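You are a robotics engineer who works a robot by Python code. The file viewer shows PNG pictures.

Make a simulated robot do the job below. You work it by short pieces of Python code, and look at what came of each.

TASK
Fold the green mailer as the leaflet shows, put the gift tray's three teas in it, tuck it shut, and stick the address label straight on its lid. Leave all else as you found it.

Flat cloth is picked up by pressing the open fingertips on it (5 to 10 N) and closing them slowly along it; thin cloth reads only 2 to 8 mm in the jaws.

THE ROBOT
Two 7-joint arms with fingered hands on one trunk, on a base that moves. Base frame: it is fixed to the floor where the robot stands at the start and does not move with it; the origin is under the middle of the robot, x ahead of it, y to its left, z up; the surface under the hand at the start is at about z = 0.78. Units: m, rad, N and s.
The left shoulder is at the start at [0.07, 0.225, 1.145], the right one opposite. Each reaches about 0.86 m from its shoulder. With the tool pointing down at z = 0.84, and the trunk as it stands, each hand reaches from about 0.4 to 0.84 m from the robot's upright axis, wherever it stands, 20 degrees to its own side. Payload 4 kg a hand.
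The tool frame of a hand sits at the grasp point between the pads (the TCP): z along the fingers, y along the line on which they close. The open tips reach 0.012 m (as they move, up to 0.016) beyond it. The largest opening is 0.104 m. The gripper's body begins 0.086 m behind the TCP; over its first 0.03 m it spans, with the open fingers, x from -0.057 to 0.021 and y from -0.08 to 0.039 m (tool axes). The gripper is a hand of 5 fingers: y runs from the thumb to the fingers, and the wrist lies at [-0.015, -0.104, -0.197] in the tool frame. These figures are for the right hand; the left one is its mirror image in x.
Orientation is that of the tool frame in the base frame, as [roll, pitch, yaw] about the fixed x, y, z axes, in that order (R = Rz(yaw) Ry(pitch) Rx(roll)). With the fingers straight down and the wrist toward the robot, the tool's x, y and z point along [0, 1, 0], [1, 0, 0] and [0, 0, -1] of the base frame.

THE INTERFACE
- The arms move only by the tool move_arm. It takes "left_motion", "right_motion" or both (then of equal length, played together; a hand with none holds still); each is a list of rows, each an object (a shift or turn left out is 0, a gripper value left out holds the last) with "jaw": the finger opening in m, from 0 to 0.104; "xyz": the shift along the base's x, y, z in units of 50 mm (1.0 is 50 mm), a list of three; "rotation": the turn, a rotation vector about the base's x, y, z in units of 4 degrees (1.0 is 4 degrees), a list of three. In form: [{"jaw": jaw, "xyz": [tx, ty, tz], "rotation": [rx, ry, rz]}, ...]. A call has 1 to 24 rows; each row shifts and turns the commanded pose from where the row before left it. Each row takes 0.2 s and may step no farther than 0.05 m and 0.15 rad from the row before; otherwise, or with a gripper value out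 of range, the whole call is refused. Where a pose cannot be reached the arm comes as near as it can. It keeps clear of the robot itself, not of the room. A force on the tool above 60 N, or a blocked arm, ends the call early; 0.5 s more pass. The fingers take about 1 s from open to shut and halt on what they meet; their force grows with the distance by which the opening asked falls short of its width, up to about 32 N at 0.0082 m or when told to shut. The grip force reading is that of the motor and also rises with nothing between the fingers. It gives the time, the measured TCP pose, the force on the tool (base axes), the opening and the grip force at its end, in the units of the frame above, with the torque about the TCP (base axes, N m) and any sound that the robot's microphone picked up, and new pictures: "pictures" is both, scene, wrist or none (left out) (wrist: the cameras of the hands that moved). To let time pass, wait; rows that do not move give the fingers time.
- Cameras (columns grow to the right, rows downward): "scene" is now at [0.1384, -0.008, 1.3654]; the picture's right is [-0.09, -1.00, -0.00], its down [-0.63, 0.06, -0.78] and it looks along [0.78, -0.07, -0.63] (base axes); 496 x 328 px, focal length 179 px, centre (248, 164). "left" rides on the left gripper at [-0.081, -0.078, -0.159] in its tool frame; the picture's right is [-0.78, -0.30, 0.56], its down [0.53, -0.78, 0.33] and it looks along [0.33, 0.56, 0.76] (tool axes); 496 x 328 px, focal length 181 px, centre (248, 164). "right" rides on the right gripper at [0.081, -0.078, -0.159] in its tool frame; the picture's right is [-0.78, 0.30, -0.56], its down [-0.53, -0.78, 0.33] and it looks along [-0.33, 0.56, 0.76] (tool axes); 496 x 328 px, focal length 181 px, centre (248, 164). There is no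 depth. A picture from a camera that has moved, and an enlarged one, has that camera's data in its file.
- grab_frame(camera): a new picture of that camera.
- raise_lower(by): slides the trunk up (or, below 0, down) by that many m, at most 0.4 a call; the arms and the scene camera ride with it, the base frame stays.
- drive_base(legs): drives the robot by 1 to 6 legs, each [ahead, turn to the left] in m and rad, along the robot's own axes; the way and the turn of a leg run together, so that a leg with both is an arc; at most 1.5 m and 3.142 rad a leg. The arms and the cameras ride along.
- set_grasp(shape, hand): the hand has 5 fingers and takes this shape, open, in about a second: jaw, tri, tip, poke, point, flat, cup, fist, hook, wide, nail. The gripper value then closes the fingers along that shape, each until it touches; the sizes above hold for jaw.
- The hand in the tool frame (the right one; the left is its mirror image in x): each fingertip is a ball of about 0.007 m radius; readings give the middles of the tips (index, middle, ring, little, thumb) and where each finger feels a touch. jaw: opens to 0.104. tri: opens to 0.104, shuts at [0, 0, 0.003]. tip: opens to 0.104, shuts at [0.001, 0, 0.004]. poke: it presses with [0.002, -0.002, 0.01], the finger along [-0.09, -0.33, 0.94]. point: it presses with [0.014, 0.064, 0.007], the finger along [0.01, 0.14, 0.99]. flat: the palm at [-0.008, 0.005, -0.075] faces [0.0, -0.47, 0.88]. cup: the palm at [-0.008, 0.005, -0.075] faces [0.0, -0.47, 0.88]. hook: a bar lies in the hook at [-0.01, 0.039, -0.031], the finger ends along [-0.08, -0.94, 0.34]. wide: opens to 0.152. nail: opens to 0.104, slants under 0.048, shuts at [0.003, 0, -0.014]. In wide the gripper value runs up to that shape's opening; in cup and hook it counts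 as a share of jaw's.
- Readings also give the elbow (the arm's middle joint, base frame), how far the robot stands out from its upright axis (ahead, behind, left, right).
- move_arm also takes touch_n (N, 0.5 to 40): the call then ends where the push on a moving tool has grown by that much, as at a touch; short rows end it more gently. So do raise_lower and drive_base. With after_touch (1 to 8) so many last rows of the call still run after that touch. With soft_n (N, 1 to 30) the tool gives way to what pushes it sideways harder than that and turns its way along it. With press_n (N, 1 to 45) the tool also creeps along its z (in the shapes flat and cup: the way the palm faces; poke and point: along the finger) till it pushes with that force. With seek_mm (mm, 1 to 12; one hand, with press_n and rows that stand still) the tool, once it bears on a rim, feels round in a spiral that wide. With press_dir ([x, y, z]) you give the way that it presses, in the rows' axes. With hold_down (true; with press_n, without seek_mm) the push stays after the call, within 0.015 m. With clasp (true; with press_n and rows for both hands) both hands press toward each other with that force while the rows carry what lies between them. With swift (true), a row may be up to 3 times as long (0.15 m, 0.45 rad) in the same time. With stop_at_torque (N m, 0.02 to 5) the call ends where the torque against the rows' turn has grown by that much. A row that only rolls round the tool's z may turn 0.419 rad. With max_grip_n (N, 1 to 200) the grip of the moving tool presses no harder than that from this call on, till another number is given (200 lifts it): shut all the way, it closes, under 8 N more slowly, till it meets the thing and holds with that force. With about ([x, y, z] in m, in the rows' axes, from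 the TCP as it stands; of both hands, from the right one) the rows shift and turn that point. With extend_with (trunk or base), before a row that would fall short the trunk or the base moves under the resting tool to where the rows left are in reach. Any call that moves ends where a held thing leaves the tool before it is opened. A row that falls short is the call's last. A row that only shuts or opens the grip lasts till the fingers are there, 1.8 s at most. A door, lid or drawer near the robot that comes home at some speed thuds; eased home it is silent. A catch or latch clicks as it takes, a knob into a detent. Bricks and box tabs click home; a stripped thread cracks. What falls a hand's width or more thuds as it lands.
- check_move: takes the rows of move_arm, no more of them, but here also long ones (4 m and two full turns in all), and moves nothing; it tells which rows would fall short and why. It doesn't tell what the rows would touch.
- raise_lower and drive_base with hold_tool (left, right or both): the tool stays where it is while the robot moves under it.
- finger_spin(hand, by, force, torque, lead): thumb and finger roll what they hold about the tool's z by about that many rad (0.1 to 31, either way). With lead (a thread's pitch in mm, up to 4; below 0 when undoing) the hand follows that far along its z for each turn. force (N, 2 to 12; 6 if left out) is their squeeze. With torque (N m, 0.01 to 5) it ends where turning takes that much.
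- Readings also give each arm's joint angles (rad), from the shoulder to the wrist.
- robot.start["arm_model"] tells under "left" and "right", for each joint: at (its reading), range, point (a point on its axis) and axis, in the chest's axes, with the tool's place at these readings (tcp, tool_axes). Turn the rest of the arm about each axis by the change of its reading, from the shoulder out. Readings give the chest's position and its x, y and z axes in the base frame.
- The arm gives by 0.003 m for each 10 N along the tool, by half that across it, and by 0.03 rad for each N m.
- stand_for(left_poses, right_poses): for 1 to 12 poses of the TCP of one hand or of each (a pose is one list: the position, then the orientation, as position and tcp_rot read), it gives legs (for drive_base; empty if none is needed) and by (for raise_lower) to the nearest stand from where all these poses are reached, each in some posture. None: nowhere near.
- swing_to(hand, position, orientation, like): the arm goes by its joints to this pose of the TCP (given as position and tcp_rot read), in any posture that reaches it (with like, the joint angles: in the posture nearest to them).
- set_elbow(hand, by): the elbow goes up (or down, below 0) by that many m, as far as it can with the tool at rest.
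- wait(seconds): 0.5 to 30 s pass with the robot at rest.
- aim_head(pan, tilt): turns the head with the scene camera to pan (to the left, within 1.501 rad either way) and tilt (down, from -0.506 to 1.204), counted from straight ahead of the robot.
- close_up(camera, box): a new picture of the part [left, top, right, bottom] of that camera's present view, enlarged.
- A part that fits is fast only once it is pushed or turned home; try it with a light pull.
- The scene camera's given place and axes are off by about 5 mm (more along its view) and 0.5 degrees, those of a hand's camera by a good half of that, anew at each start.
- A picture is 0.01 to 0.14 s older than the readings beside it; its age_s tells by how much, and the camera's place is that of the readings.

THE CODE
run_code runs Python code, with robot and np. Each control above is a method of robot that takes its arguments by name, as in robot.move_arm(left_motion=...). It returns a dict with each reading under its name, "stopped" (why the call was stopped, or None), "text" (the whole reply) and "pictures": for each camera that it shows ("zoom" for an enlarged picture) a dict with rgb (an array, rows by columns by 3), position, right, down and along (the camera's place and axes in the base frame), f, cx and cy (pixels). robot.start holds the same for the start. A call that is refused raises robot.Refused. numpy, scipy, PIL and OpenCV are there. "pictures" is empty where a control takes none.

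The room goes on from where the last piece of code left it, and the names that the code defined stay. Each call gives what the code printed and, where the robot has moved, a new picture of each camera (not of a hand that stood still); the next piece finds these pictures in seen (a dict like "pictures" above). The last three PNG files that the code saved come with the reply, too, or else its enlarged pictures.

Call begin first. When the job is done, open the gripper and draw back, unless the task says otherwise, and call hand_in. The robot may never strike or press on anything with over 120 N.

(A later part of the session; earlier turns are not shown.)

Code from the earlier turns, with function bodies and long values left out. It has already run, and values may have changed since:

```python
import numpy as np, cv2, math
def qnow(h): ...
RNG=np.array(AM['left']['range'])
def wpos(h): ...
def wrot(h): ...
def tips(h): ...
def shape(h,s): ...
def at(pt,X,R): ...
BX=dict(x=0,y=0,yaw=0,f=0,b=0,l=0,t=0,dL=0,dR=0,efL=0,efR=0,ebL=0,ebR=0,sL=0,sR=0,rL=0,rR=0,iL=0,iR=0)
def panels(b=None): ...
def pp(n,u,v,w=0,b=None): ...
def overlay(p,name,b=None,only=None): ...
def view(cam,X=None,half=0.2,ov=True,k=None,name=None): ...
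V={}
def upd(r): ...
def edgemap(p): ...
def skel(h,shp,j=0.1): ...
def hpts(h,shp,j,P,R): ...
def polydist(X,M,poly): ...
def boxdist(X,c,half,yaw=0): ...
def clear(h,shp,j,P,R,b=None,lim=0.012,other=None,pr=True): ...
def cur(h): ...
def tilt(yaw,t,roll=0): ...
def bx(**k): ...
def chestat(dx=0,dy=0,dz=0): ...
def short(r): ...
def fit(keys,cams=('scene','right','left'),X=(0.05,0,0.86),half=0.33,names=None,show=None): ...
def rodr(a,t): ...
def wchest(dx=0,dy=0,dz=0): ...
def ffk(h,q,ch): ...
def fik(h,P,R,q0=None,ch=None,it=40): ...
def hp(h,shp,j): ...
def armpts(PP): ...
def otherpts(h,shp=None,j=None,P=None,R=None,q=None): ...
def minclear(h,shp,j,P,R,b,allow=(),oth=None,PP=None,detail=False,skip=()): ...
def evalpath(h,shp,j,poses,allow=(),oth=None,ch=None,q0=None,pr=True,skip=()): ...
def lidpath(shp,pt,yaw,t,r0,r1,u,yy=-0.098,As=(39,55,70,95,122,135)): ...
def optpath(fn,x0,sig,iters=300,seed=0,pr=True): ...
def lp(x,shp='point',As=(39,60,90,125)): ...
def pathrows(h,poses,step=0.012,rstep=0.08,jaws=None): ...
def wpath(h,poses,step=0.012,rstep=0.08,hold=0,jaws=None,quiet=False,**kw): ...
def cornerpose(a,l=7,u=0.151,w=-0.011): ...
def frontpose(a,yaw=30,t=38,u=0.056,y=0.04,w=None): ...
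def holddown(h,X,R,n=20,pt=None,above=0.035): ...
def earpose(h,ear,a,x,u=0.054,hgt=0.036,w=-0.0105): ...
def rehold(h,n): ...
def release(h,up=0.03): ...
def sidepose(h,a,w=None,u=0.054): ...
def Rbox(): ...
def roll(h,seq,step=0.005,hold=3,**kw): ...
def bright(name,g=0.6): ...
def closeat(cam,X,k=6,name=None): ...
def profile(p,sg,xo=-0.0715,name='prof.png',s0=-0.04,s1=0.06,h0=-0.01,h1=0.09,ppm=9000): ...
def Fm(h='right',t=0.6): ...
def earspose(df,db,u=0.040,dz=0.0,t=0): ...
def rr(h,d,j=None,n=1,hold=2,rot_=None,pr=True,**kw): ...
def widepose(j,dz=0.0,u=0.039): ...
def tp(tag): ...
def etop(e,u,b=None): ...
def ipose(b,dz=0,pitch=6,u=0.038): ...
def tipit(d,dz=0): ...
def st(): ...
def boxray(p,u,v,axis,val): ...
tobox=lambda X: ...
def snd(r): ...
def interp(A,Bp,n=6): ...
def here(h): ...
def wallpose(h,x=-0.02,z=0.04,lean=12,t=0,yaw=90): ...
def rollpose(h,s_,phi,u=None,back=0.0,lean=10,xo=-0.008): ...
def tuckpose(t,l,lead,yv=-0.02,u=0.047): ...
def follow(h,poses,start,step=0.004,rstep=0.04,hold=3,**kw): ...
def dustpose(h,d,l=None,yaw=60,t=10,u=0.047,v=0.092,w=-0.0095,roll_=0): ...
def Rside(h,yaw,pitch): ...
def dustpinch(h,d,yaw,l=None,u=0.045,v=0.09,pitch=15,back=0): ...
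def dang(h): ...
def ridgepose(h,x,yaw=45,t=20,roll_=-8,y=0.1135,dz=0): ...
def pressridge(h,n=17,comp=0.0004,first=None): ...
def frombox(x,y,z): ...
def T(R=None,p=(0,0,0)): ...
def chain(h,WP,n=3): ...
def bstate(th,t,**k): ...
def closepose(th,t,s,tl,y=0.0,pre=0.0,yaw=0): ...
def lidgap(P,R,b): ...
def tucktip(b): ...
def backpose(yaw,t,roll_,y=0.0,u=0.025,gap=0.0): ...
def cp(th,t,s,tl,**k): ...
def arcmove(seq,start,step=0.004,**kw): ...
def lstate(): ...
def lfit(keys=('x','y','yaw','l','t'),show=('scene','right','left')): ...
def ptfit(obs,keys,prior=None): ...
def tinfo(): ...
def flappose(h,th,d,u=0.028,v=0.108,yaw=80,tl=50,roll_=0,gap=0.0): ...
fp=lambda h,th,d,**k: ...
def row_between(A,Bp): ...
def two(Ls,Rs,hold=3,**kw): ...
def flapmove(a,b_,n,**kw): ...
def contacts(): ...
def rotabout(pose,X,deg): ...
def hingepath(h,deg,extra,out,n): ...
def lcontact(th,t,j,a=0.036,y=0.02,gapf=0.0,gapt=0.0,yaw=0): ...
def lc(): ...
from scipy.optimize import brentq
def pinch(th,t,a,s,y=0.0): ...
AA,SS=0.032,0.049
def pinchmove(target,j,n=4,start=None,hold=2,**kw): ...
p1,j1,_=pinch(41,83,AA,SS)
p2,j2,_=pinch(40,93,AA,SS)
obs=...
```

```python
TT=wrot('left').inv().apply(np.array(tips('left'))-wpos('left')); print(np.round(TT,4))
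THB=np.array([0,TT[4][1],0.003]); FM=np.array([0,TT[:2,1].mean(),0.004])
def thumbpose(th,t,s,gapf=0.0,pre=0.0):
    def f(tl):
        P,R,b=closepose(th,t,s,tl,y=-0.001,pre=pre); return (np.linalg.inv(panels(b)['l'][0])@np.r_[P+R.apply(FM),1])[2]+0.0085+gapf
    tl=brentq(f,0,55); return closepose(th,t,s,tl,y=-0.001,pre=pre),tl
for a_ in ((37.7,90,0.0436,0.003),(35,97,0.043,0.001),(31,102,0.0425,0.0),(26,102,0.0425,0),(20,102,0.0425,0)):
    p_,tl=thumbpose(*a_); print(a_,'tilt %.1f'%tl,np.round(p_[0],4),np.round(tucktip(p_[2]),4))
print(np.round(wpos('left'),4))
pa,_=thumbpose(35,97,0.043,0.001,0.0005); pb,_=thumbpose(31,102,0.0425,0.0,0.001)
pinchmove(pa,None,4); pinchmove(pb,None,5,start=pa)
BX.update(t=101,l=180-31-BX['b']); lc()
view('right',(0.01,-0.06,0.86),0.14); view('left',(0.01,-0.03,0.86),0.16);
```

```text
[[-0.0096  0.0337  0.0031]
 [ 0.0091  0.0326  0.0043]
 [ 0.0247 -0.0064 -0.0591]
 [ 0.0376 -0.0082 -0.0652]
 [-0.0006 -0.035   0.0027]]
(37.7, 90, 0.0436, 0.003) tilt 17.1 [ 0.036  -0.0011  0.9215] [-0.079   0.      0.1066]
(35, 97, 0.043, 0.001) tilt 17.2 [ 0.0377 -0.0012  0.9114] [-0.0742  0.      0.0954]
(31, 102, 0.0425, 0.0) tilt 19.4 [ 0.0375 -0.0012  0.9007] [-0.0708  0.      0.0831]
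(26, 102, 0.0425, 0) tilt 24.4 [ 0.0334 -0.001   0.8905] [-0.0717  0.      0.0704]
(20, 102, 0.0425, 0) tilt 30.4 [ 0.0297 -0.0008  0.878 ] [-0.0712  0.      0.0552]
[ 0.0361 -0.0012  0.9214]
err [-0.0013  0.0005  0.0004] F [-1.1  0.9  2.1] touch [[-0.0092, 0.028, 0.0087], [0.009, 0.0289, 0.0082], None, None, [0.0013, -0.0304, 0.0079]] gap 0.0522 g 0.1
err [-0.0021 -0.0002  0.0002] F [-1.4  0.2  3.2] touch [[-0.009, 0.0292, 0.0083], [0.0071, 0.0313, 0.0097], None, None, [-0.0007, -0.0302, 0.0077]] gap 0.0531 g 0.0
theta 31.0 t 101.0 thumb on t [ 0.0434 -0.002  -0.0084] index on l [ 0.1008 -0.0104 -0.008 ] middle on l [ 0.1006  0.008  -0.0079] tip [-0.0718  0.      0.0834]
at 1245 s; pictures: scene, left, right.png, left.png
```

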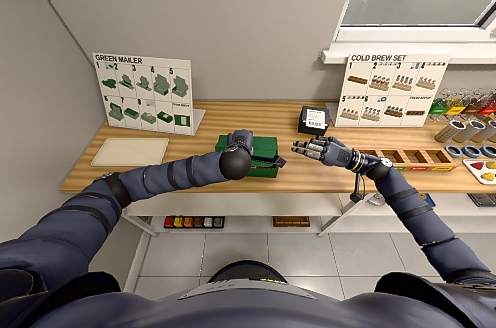

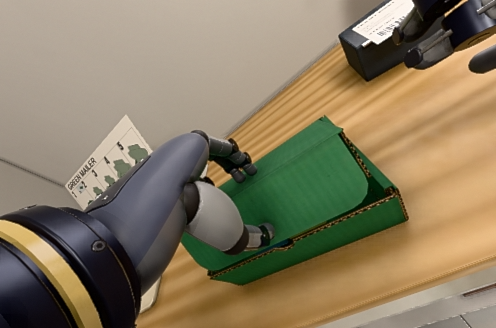

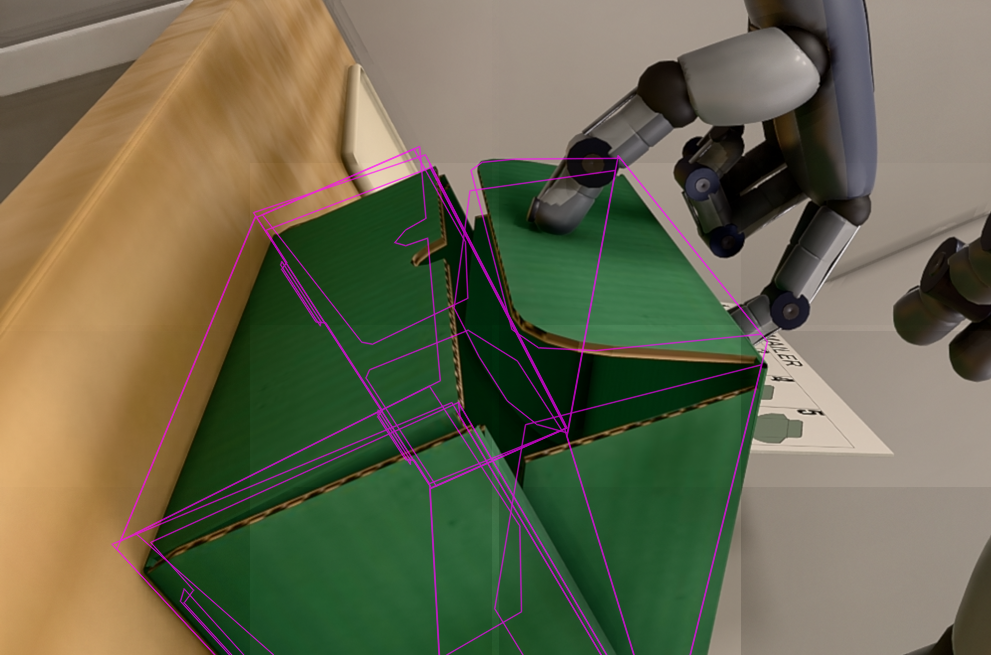

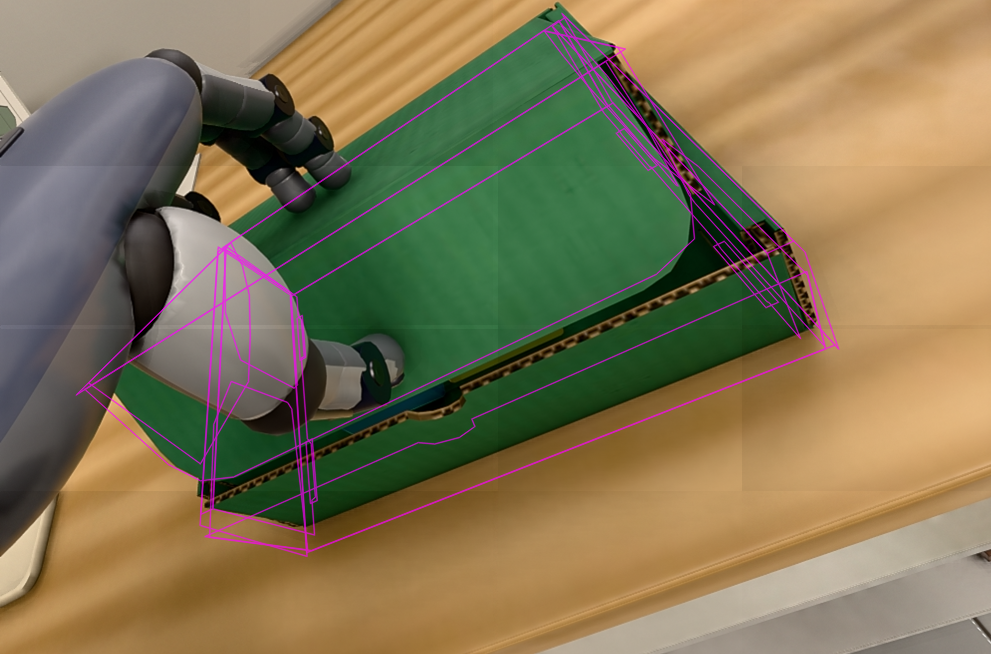

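```python
obs=[('left','l',.1465,-.105,-.0015,613,47),('left','f',.068,-.113,0,207,504),('left','f',.068,.113,0,786,246),('left','base',-.0755,-.1175,-.001,817,323),('left','base',-.0755,.1175,-.001,303,527),('left','l',0,-.105,-.0015,540,11),('left','f',.0575,0,0,438,412),
('right','dR',.058,.118,0,525,460),('right','l',.1465,-.105,-.0015,767,364),('right','f',.068,-.113,0,436,168),('right','f',.068,.113,0,462,424),('right','base',-.0755,-.1175,-.001,144,570),('right','base',-.0755,.1175,-.001,273,234),('right','t',.062,.082,0,478,172),('right','t',.062,-.082,0,516,318),('right','f',.0575,0,0,414,261),('right','l',.1465,.105,-.0015,625,175)]
BX['x']+=0.008
ptfit(obs,['x','y','yaw','b','l','t','f']); lc()
for c in ('left','right'): overlay(V[c],c+'.png')
print('wall top inner',np.round(tobox(pp('f',.068,0,0.0015)),4),'r',np.linalg.norm(pp('t',.062,0,-0.0015)-pp('l',0,0,0)),np.linalg.norm(pp('f',.068,0,0.0015)-pp('l',0,0,0)))
```

```text
{'x': 0.089, 'y': -0.0034, 'yaw': -3.9413, 'b': 90.3473, 'l': 60.1769, 't': 89.4801, 'f': 84.0273}
[[-0.5, -1.7], [-0.5, 0.0], [-1.7, 0.8], [0.8, 0.8], [-0.0, 0.0], [-1.4, 3.4], [4.0, -1.1], [0.5, -0.5], [0.8, -0.1], [-1.4, 1.8], [-1.1, -3.5], [-1.8, 2.2], [-1.4, 2.4], [-1.4, -0.8], [-0.7, 0.6], [-1.2, 2.9], [-0.7, 0.8]]
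theta 29.5 t 89.5 thumb on t [ 0.0459 -0.0028 -0.0102] index on l [ 0.11   -0.0102 -0.0053] middle on l [ 0.1101  0.0082 -0.005 ] tip [-0.0836  0.      0.0847]
wall top inner [-0.0796  0.      0.0678] r 0.1595912446443592 0.15317971394415775
at 1245 s; pictures: left.png, right.png
```

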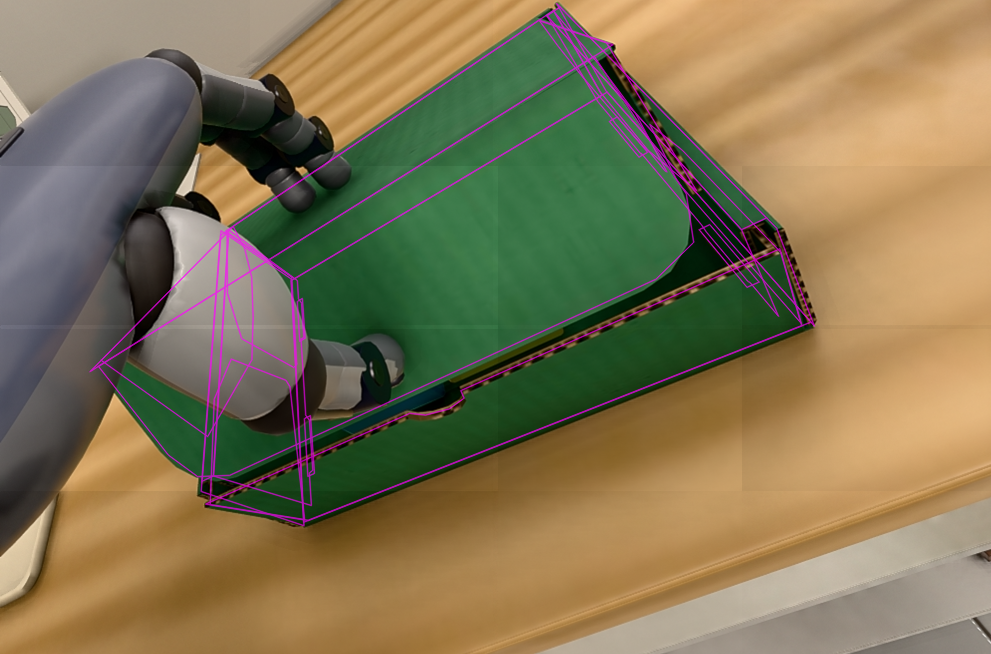

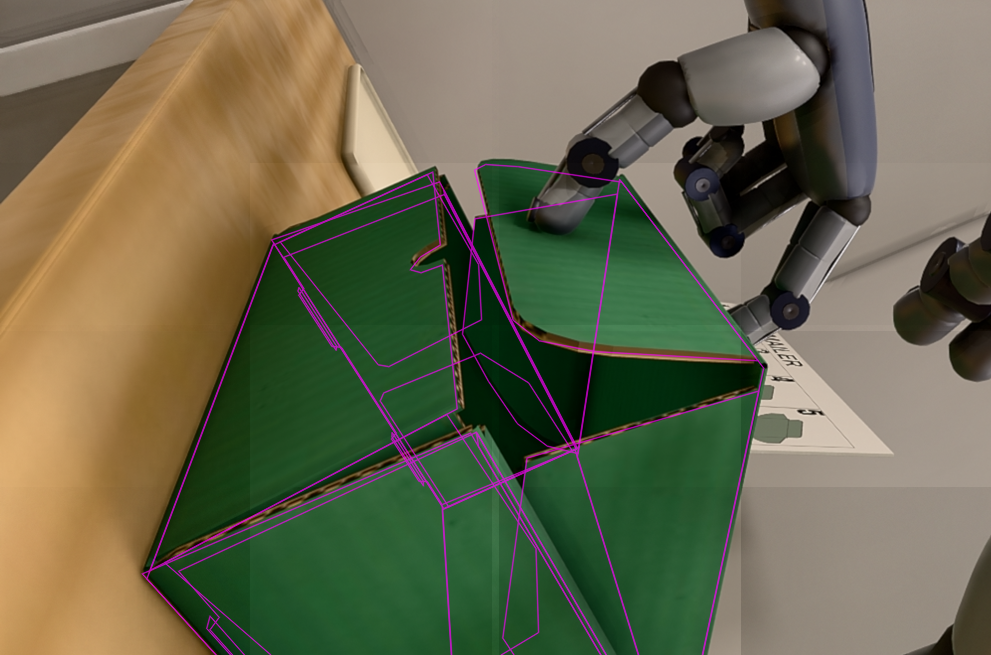

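```python
othL=otherpts('left','tri',0.052,wpos('left'),wrot('left'),qnow('left'))
res=[]
for u in (0.05,0.056):
   for yaw in (45,60,75,90):
    for t in (-25,-15,-5,5):
     for roll_ in (-15,-5,5,15):
        P,R=backpose(yaw,t,roll_,y=-0.004,u=u)
        q,e,PP=fik('right',P,R,[1.43,0.05,-1.67,0.62,2.,-1.2,-1.19])
        if e>0.001: continue
        w=minclear('right','point',0.0,P,R,BX,[('index','b'),('index','l')],othL,PP,True)[0]
        mg=np.minimum(q-RNG[:,0],RNG[:,1]-q).min()
        res.append((min(w[0],mg*0.012),u,yaw,t,roll_,np.round(q,2),w))
res.sort(key=lambda x:-x[0])
for r_ in res[:10]: print(np.round(r_[0],4),r_[1:6],'%s-%s %.0f'%(r_[6][1],r_[6][2],r_[6][0]*1000))
```

```text
0.0085 (0.056, 60, -15, 15, array([ 1.44,  0.31, -1.72,  0.93,  1.97, -1.07, -0.37])) thumb-l 10
0.0084 (0.056, 60, -15, 5, array([ 1.51,  0.34, -1.82,  1.1 ,  1.83, -0.96, -0.26])) thumb-l 8
0.0084 (0.056, 75, -15, -5, array([ 1.53,  0.32, -1.83,  1.1 ,  1.8 , -0.94, -0.57])) thumb-l 8
0.008 (0.056, 45, -25, 15, array([ 1.51,  0.26, -1.81,  0.96,  1.91, -1.12,  0.03])) thumb-l 13
0.008 (0.056, 90, -15, -15, array([ 1.52,  0.34, -1.82,  1.13,  1.77, -0.88, -0.89])) thumb-l 8
0.0079 (0.056, 75, -15, 5, array([ 1.47,  0.25, -1.74,  0.87,  1.93, -1.1 , -0.69])) thumb-l 11
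0.0078 (0.056, 75, -5, 15, array([ 1.35,  0.25, -1.57,  0.69,  2.08, -1.18, -0.88])) thumb-l 8
0.0078 (0.056, 45, -25, 5, array([ 1.57,  0.25, -1.88,  1.05,  1.79, -1.09,  0.09])) thumb-l 11
0.0078 (0.056, 90, -15, -5, array([ 1.48,  0.24, -1.74,  0.89,  1.9 , -1.07, -0.99])) thumb-l 11
0.0076 (0.056, 45, -15, 15, array([ 1.5 ,  0.4 , -1.82,  1.17,  1.86, -0.89,  0.06])) thumb-l 8
at 1245 s; pictures: none, as the robot has not moved
```

```python
rr('right',[0.0,-0.04,0.03],n=3,hold=0)
shape('right','point')
Pk,Rk=backpose(70,-13,5,y=-0.004,u=0.054)
WR=[(np.array([0.08,-0.23,0.97]),tilt(70,25,0)),(Pk+[-0.005,-0.14,0.07],Rk),(Pk+[0.012,-0.04,0.04],Rk),(Pk+[0.010,0,0.0],Rk)]
w=evalpath('right','point',0.0,chain('right',WR,2),oth=othL,allow=[('index','b'),('index','l')]); print(w)
if w>0.006:
    wpath('right',WR[:3],step=0.02,rstep=0.1,hold=0); wpath('right',WR[3:],step=0.008,hold=2,touch_n=3)
    print(np.round((np.linalg.inv(panels()['b'][0])@np.r_[tips('right')[0],1])[:3],4)); st()
    view('right',(0.08,-0.0,0.86),0.2); view('left',(0.01,-0.03,0.86),0.16);
```

```text
right [ 0.0195 -0.2217  0.955 ] F [-0.1 -0.3 -0.9] gap 0.077 g 0.1 touch None  
[ 0.05  -0.226  0.962] q [ 0.41  1.07 -0.45  1.74  2.38 -0.86 -1.62] e 0.0003 ['index-dR 99', 'index-t 100', 'thumb-l 122', 'index-OTHER 124']
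[ 0.08 -0.23  0.97] q [ 0.98  1.08 -0.97  1.61  2.19 -0.94 -1.06] e 0.0003 ['index-dR 107', 'index-t 112', 'thumb-l 131', 'index-OTHER 144']
[ 0.117 -0.223  0.944] q [ 1.33  0.91 -1.33  1.43  1.97 -1.06 -0.81] e 0.0000 ['index-dR 83', 'index-rR 100', 'index-sR 100', 'index-iR 103']
[ 0.153 -0.216  0.919] q [ 1.48  0.63 -1.52  1.11  1.83 -1.26 -0.69] e 0.0001 ['index-sR 55', 'index-rR 56', 'index-ebR 59', 'index-dR 60']
[ 0.162 -0.166  0.904] q [ 1.46  0.51 -1.53  1.06  1.81 -1.21 -0.64] e 0.0001 ['index-dR 39', 'index-rR 40', 'index-iR 40', 'index-sR 42']
[ 0.17  -0.116  0.889] q [ 1.44  0.39 -1.54  0.97  1.78 -1.18 -0.6 ] e 0.0001 ['thumb-l 50', 'thumb-b 53', 'thumb-dR 60', 'thumb-rR 64']
[ 0.169 -0.096  0.869] q [ 1.41  0.34 -1.54  0.94  1.76 -1.15 -0.59] e 0.0000 ['thumb-l 31', 'thumb-b 33', 'middle-dR 53', 'middle-rR 54']
[ 0.168 -0.076  0.849] q [ 1.37  0.29 -1.55  0.9   1.74 -1.12 -0.58] e 0.0000 ['thumb-l 12', 'thumb-b 13', 'index-table 49', 'cam-OTHER 49']
0.012418153236308238
right P [ 0.1705 -0.119   0.8906] F [ 0.3 -0.   0.2] touch None q [ 1.26  0.35 -1.13  0.97  1.45 -1.36 -0.6 ]
right P [ 0.1676 -0.0734  0.8485] F [-0.1 -0.9  0.2] touch None q [ 1.22  0.25 -1.16  0.9   1.4  -1.29 -0.57]
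[ 0.0532 -0.0016 -0.0184]
   R [-0.1  0.4  0. ] gap 0.0959 g 0.1 None
   L [-1.5 -0.3  1.1] gap 0.0518 g 0.1 [None, [0.0092, 0.0289, 0.0076], None, None, [-0.0003, -0.0291, 0.0087]]
at 1256 s; pictures: scene, right, right.png, left.png
```

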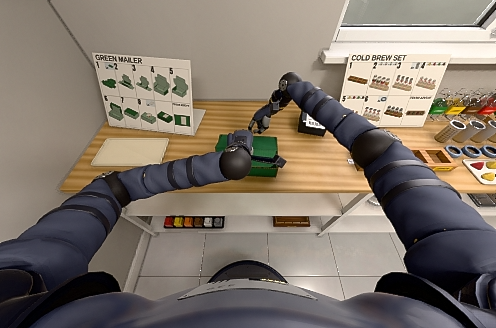

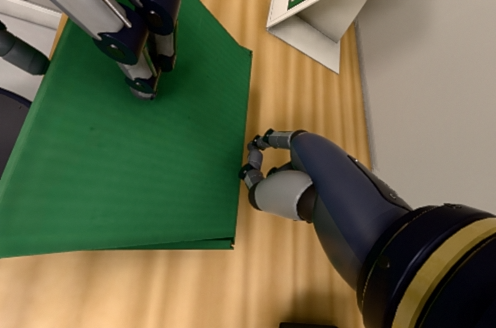

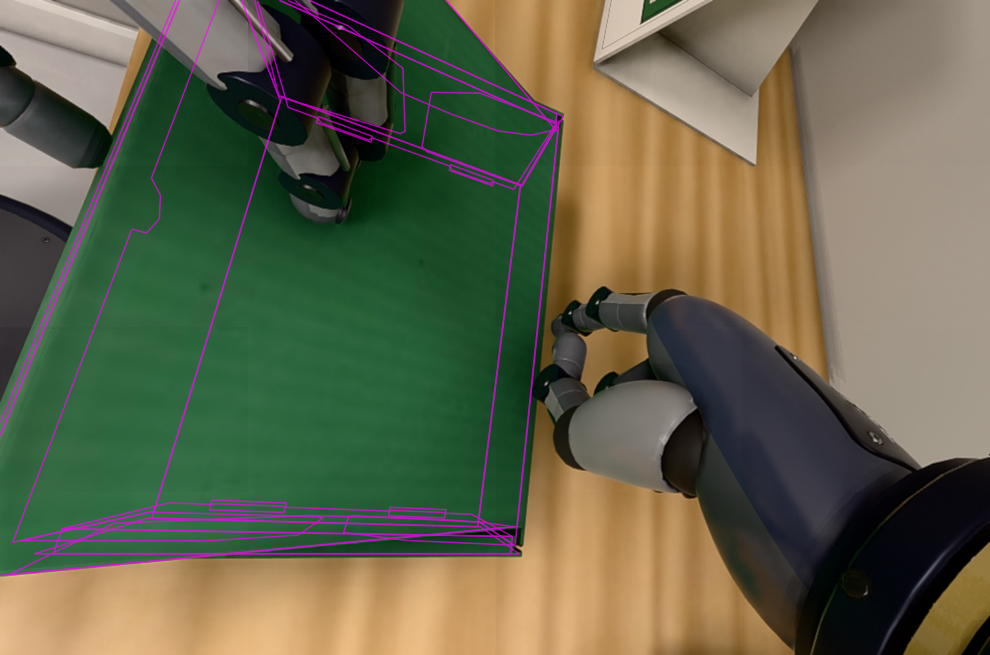

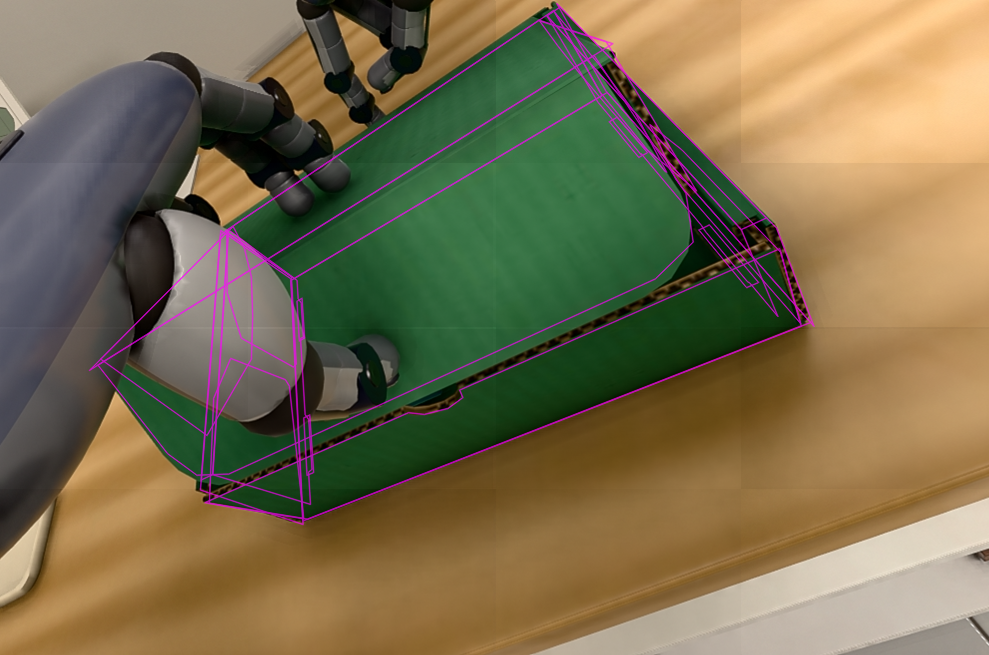

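```python
ex=Rbox().apply([1,0,0])
r=rr('right',-ex*0.008,n=4,hold=1); st()
r=rr('right',-ex*0.004,n=3,hold=2); st()
r=rr('right',-ex*0.004,n=3,hold=2); st()
print(np.round(tips('right')[0],4))
BX['x']-=0.006; BX.update(t=96,l=180-29-BX['b'])
view('right',(0.08,-0.0,0.86),0.2); view('left',(0.01,-0.03,0.86),0.16); view('scene',(0.05,-0.05,0.85),0.14);
```

```text
right [ 0.1599 -0.0741  0.8475] F [-0.3  0.7  0.1] gap 0.0959 g 0.0 touch None  
   R [-0.1  0.4  0. ] gap 0.0959 g 0.0 None
   L [-1.5 -0.3  1.1] gap 0.052 g 0.0 [None, [0.0096, 0.0278, 0.0086], None, None, [0.0004, -0.0297, 0.0081]]
right [ 0.1583 -0.0724  0.8482] F [ 1.7 -0.1 -0.2] gap 0.0959 g 0.1 touch [[0.0181, 0.0609, 0.0007], None, None, None, None]  
   R [ 1.1  0.1 -0.2] gap 0.0959 g 0.1 [[0.0181, 0.0609, 0.0007], None, None, None, None]
   L [-1.2 -0.3  1.5] gap 0.0522 g 0.0 [None, [0.0088, 0.0283, 0.0093], None, None, [-0.0002, -0.0297, 0.0092]]
right [ 0.1534 -0.0724  0.8461] F [ 3.7  0.5 -0.5] gap 0.0959 g 0.0 touch [[0.0181, 0.0612, 0.0006], None, None, None, None]  
   R [ 4.  -0.3  0.6] gap 0.0959 g 0.0 [[0.0181, 0.0612, 0.0006], None, None, None, None]
   L [-2.1 -0.1  1. ] gap 0.0526 g 0.1 [None, None, None, None, [0.0007, -0.0304, 0.0078]]
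[ 0.1666 -0.0107  0.8347]
at 1260 s; pictures: scene, right, right.png, left.png, scene.png
```

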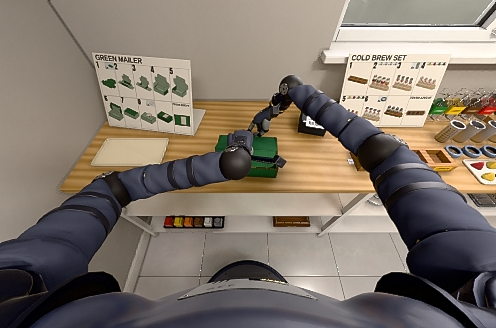

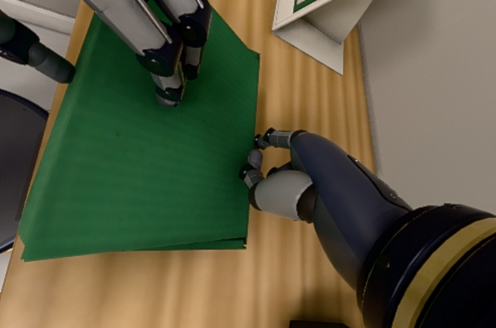

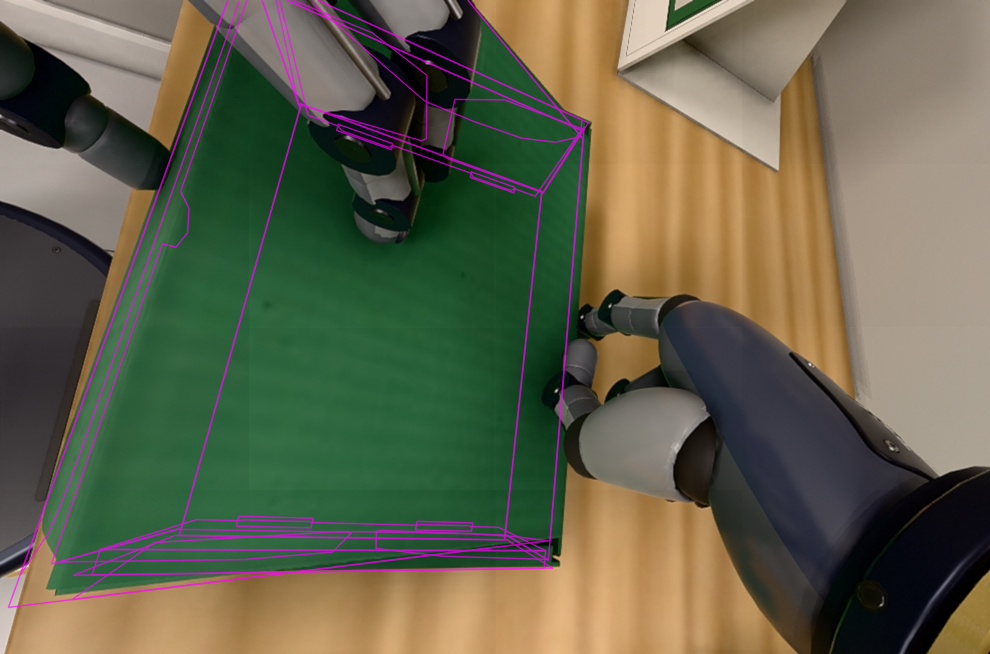

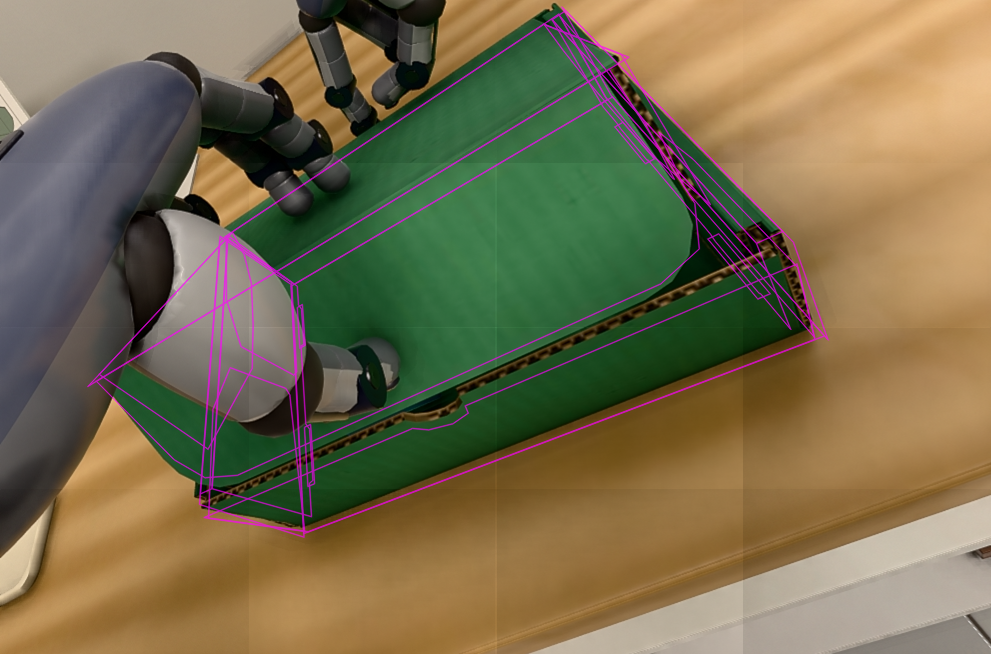

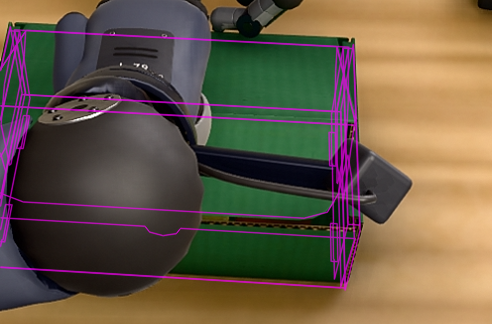

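```python
obs=[('left','l',.1465,-.105,-.0015,617,58),('left','f',.068,-.113,0,203,505),('left','f',.068,.113,0,784,245),('left','base',-.0755,-.1175,-.001,815,324),('left','base',-.0755,.1175,-.001,299,527),('left','l',0,-.105,-.0015,540,14),('left','f',.0575,0,0,434,414),
('left','t',.044,-.1,-0.001,692,222),('right','l',.1465,-.105,-.0015,48,585),('right','sR',.068,0.0755,-0.0015,559,566),('right','sL',.068,-0.0755,-0.0015,591,122),('scene','l',.1465,-.105,-.0015,358,116),('scene','f',.068,.113,0,362,229),('scene','base',-.0755,-.1175,-.001,345,283),('scene','t',.062,-.082,0,305,219)]
BX['x']+=0.005; BX.update(t=91,l=180-28-BX['b'])
print(np.round(tobox(pp('sR',.068,0.0755,0)),3),np.round(tobox(pp('sL',.068,-0.0755,0)),3))
ptfit(obs,['x','y','yaw','b','l','t']); lc()
for c in ('left','right','scene'): overlay(V[c],c+'.png')
def gapinfo(): print('tip radius %.4f wall radius %.4f'%(np.linalg.norm(pp('t',.062,0,-0.0015)-pp('l',0,0,0)),np.linalg.norm(pp('f',.068,0,0.0015)-pp('l',0,0,0))))
gapinfo()
```

```text
[ 0.076 -0.116  0.068] [0.076 0.116 0.068]
{'x': 0.0881, 'y': -0.0026, 'yaw': -3.7365, 'b': 89.602, 'l': 62.588, 't': 87.5631}
[[0.1, -1.3], [0.3, 0.2], [-1.4, 1.3], [1.0, 0.7], [1.0, 0.5], [-2.8, 1.9], [4.7, -1.3], [0.3, -4.0], [0.2, 2.4], [2.4, 1.0], [2.8, -0.1], [-2.1, 2.2], [-5.1, 1.0], [0.5, 0.4], [-1.3, 0.8]]
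theta 27.8 t 87.6 thumb on t [ 0.0403 -0.0023 -0.0093] index on l [ 0.1079 -0.0104 -0.009 ] middle on l [ 0.1078  0.0076 -0.008 ] tip [-0.085  -0.      0.0811]
tip radius 0.1615 wall radius 0.1541
at 1260 s; pictures: left.png, right.png, scene.png
```

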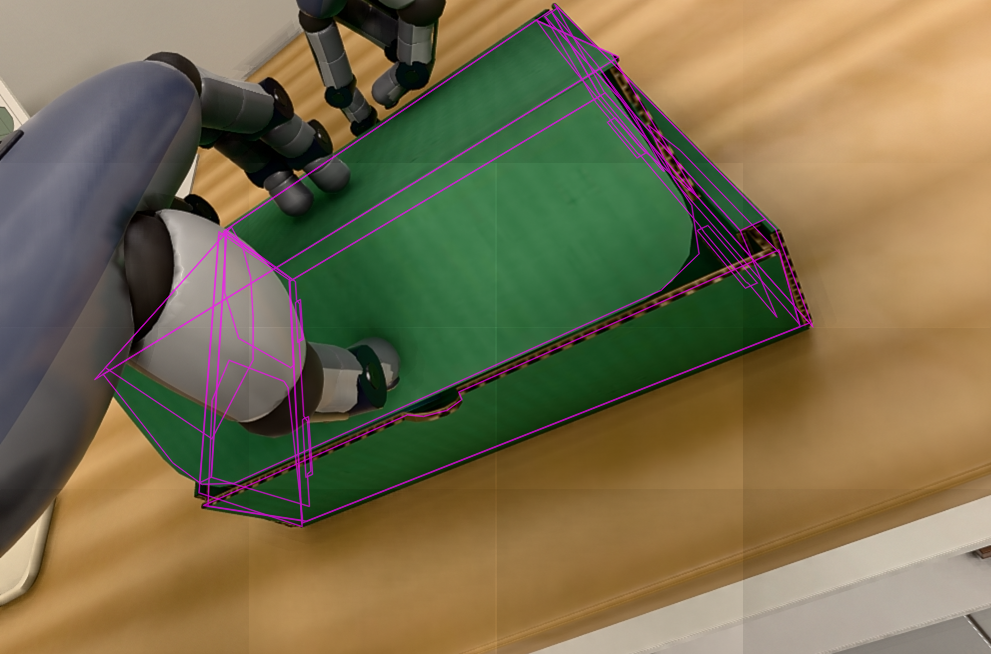

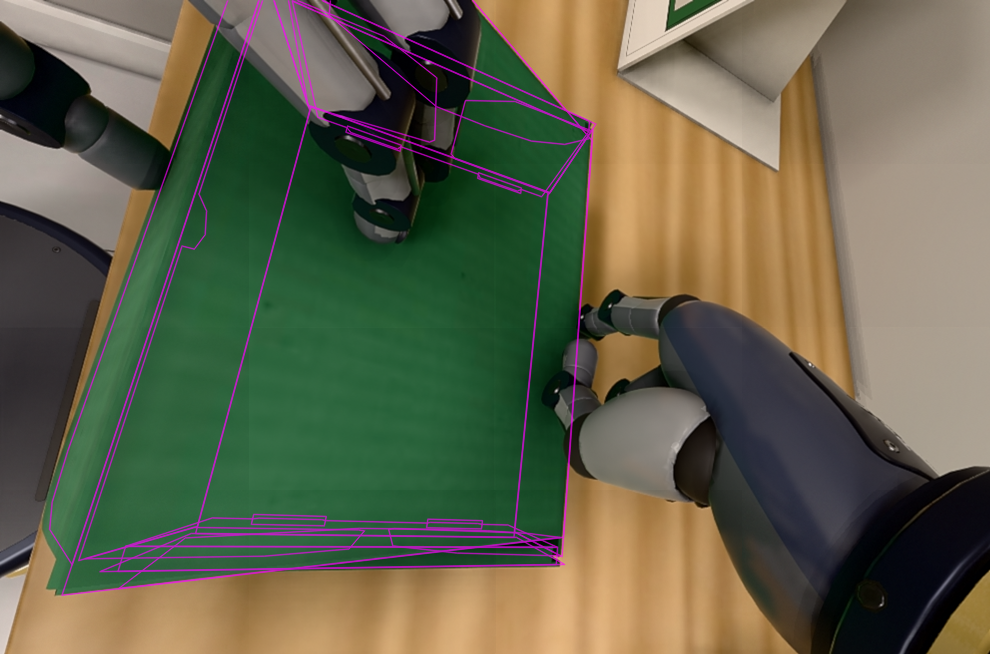

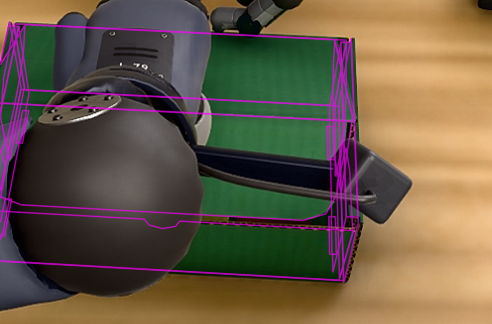

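```python
pa,tl=thumbpose(28.5,102,0.040,0.001,0.0015); print(tl,np.round(pa[0]-wpos('left'),4))
pinchmove(pa,None,8); st()
BX.update(t=100,l=180-28.5-BX['b']); lc()
view('right',(0.08,-0.0,0.86),0.2); view('left',(0.01,-0.03,0.86),0.16); view('scene',(0.05,-0.05,0.85),0.14);
```

```text
19.630090777608977 [ 0.0107  0.     -0.0036]
err [-0.0003 -0.0008 -0.0005] F [-4.5 -1.   1.5] touch [None, None, None, None, [-0.0003, -0.0292, 0.0065]] gap 0.0517 g 0.0
   R [2.9 0.4 0.1] gap 0.0 g 0.1 [[0.0183, 0.0613, 0.0012], None, None, None, None]
   L [-3.8  0.3  1.3] gap 0.0517 g 0.0 [None, None, None, None, [-0.0003, -0.0292, 0.0065]]
theta 28.5 t 100.0 thumb on t [ 0.0398 -0.0025 -0.005 ] index on l [ 0.0974 -0.011  -0.0095] middle on l [ 0.097   0.007  -0.0085] tip [-0.0726 -0.      0.0774]
at 1262 s; pictures: scene, right, left, right.png, left.png, scene.png
```

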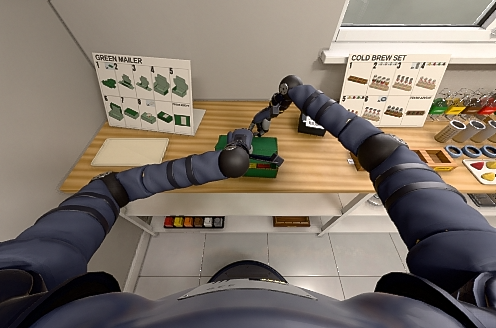

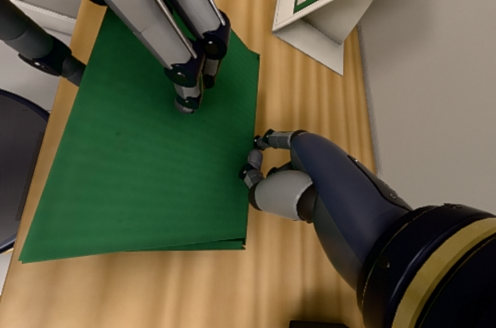

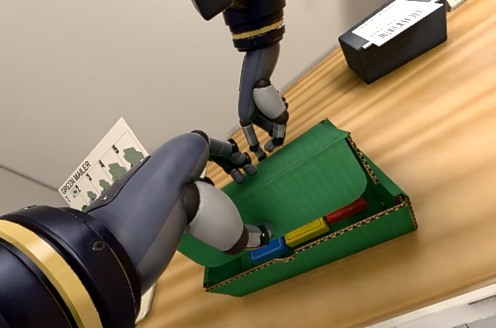

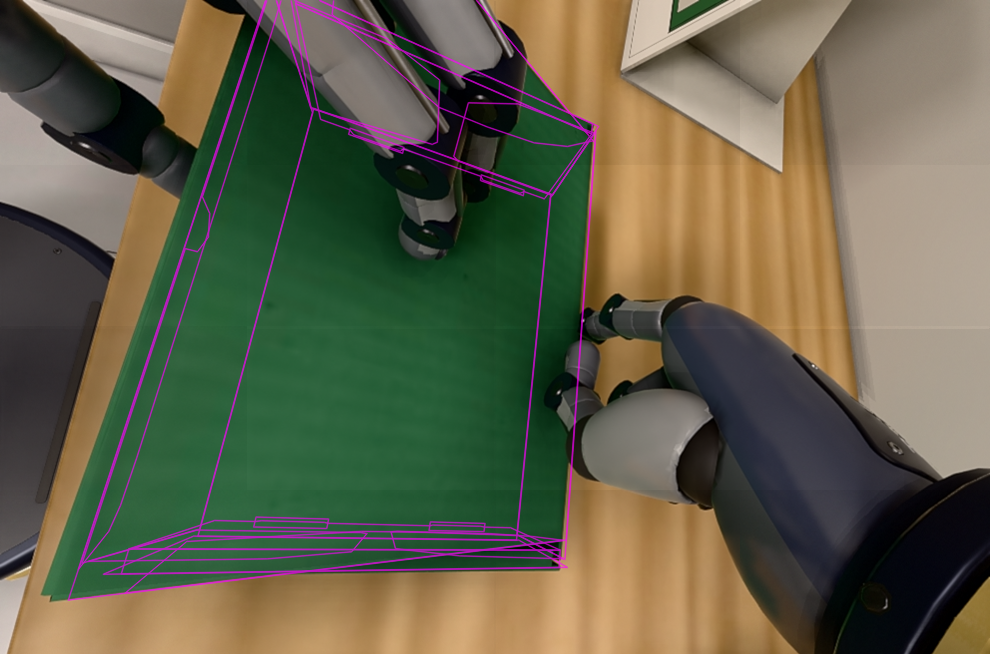

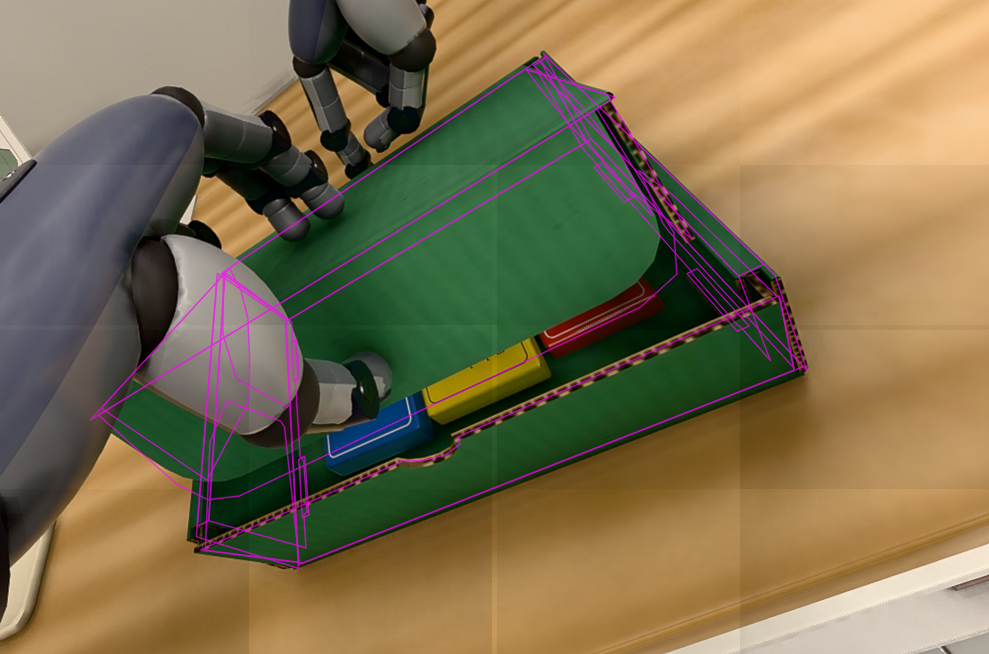

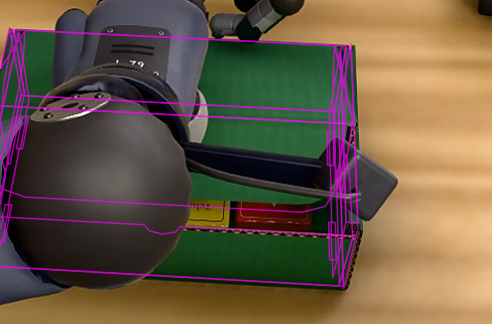

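```python
obs=[('left','l',.1465,-.105,-.0015,610,94),('left','t',.044,-.1,-0.001,660,235),('left','t',.062,-.082,-0.001,612,300),('left','t',.062,.082,-0.001,218,481),('scene','t',.062,-.082,0,300,204),('right','l',.1465,-.105,-.0015,42,595)]
ptfit(obs,['l','t']); lc(); gapinfo()
s_now=(np.linalg.inv(panels()['t'][0])@np.r_[tips('left')[4],1])[0]
th0=180-BX['b']-BX['l']; t0=BX['t']
p0,_=thumbpose(th0,t0,s_now,0.001); off=wpos('left')-p0[0]; print('offset',np.round(off,4))
tgt=min(t0,103)
seq=[thumbpose(th,tt,s_now,0.0005)[0] for th,tt in ((26.5,tgt),(24,tgt),(21.5,tgt))]
seq=[(p_[0]+off,p_[1],p_[2]) for p_ in seq]
for p_ in seq: print(np.round(p_[0],4),np.round(tucktip(p_[2]),4),'thumb',np.round(tobox(p_[0]+p_[1].apply(THB)),4))
```

```text
{'l': 61.5599, 't': 106.1235}
[[0.5, -0.9], [1.7, -3.1], [5.9, -1.9], [9.3, 0.5], [1.1, 0.2], [2.4, 1.7]]
theta 28.8 t 106.1 thumb on t [ 0.04   -0.0025 -0.0093] index on l [ 0.0975 -0.011  -0.0089] middle on l [ 0.0971  0.007  -0.008 ] tip [-0.0662  0.      0.0765]
tip radius 0.1425 wall radius 0.1541
offset [-0.0018 -0.0007 -0.0004]
[ 0.045  -0.0016  0.8919] [-0.0698  0.      0.0714] thumb [-0.0746 -0.0018  0.0944]
[ 0.0432 -0.0015  0.8868] [-0.0698 -0.      0.0651] thumb [-0.0757 -0.0018  0.0879]
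[ 0.0417 -0.0014  0.8817] [-0.0696  0.      0.0588] thumb [-0.0765 -0.0018  0.0814]
at 1262 s; pictures: none, as the robot has not moved
```

```python
prev=None
for p_ in seq:
    r=pinchmove(p_,None,3,start=prev,hold=1); prev=p_
st()
BX.update(t=103,l=180-21.5-BX['b']); lc()
view('right',(0.08,-0.0,0.86),0.2); view('left',(0.01,-0.03,0.86),0.16); view('scene',(0.05,-0.05,0.85),0.14);
```

```text
err [0.001  0.0003 0.0006] F [-2.6 -0.4  2.5] touch [None, None, None, None, [0.0007, -0.0267, 0.0061]] gap 0.0508 g 0.0
err [-0.0005  0.0018  0.0007] F [-2.1 -0.5  1.5] touch [None, None, None, None, [-0.0011, -0.029, 0.0065]] gap 0.0529 g 0.0
err [0.0003 0.0024 0.001 ] F [-1.6  0.   2.8] touch [[-0.0091, 0.0289, 0.0077], [0.0094, 0.0281, 0.008], None, None, [-0.0002, -0.0277, 0.0061]] gap 0.0521 g 0.1
   R [2.9 0.4 0.1] gap 0.0962 g 0.0 [[0.0187, 0.06, 0.0011], None, None, None, None]
   L [-3.8  0.3  1.3] gap 0.0521 g 0.1 [[-0.0091, 0.0289, 0.0077], [0.0094, 0.0281, 0.008], None, None, [-0.0002, -0.0277, 0.0061]]
theta 21.5 t 103.0 thumb on t [ 0.04    0.0004 -0.0086] index on l [ 0.0994 -0.0083 -0.0095] middle on l [ 0.0988  0.0102 -0.0095] tip [-0.0696  0.      0.0588]
at 1266 s; pictures: scene, right, left, right.png, left.png, scene.png
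```

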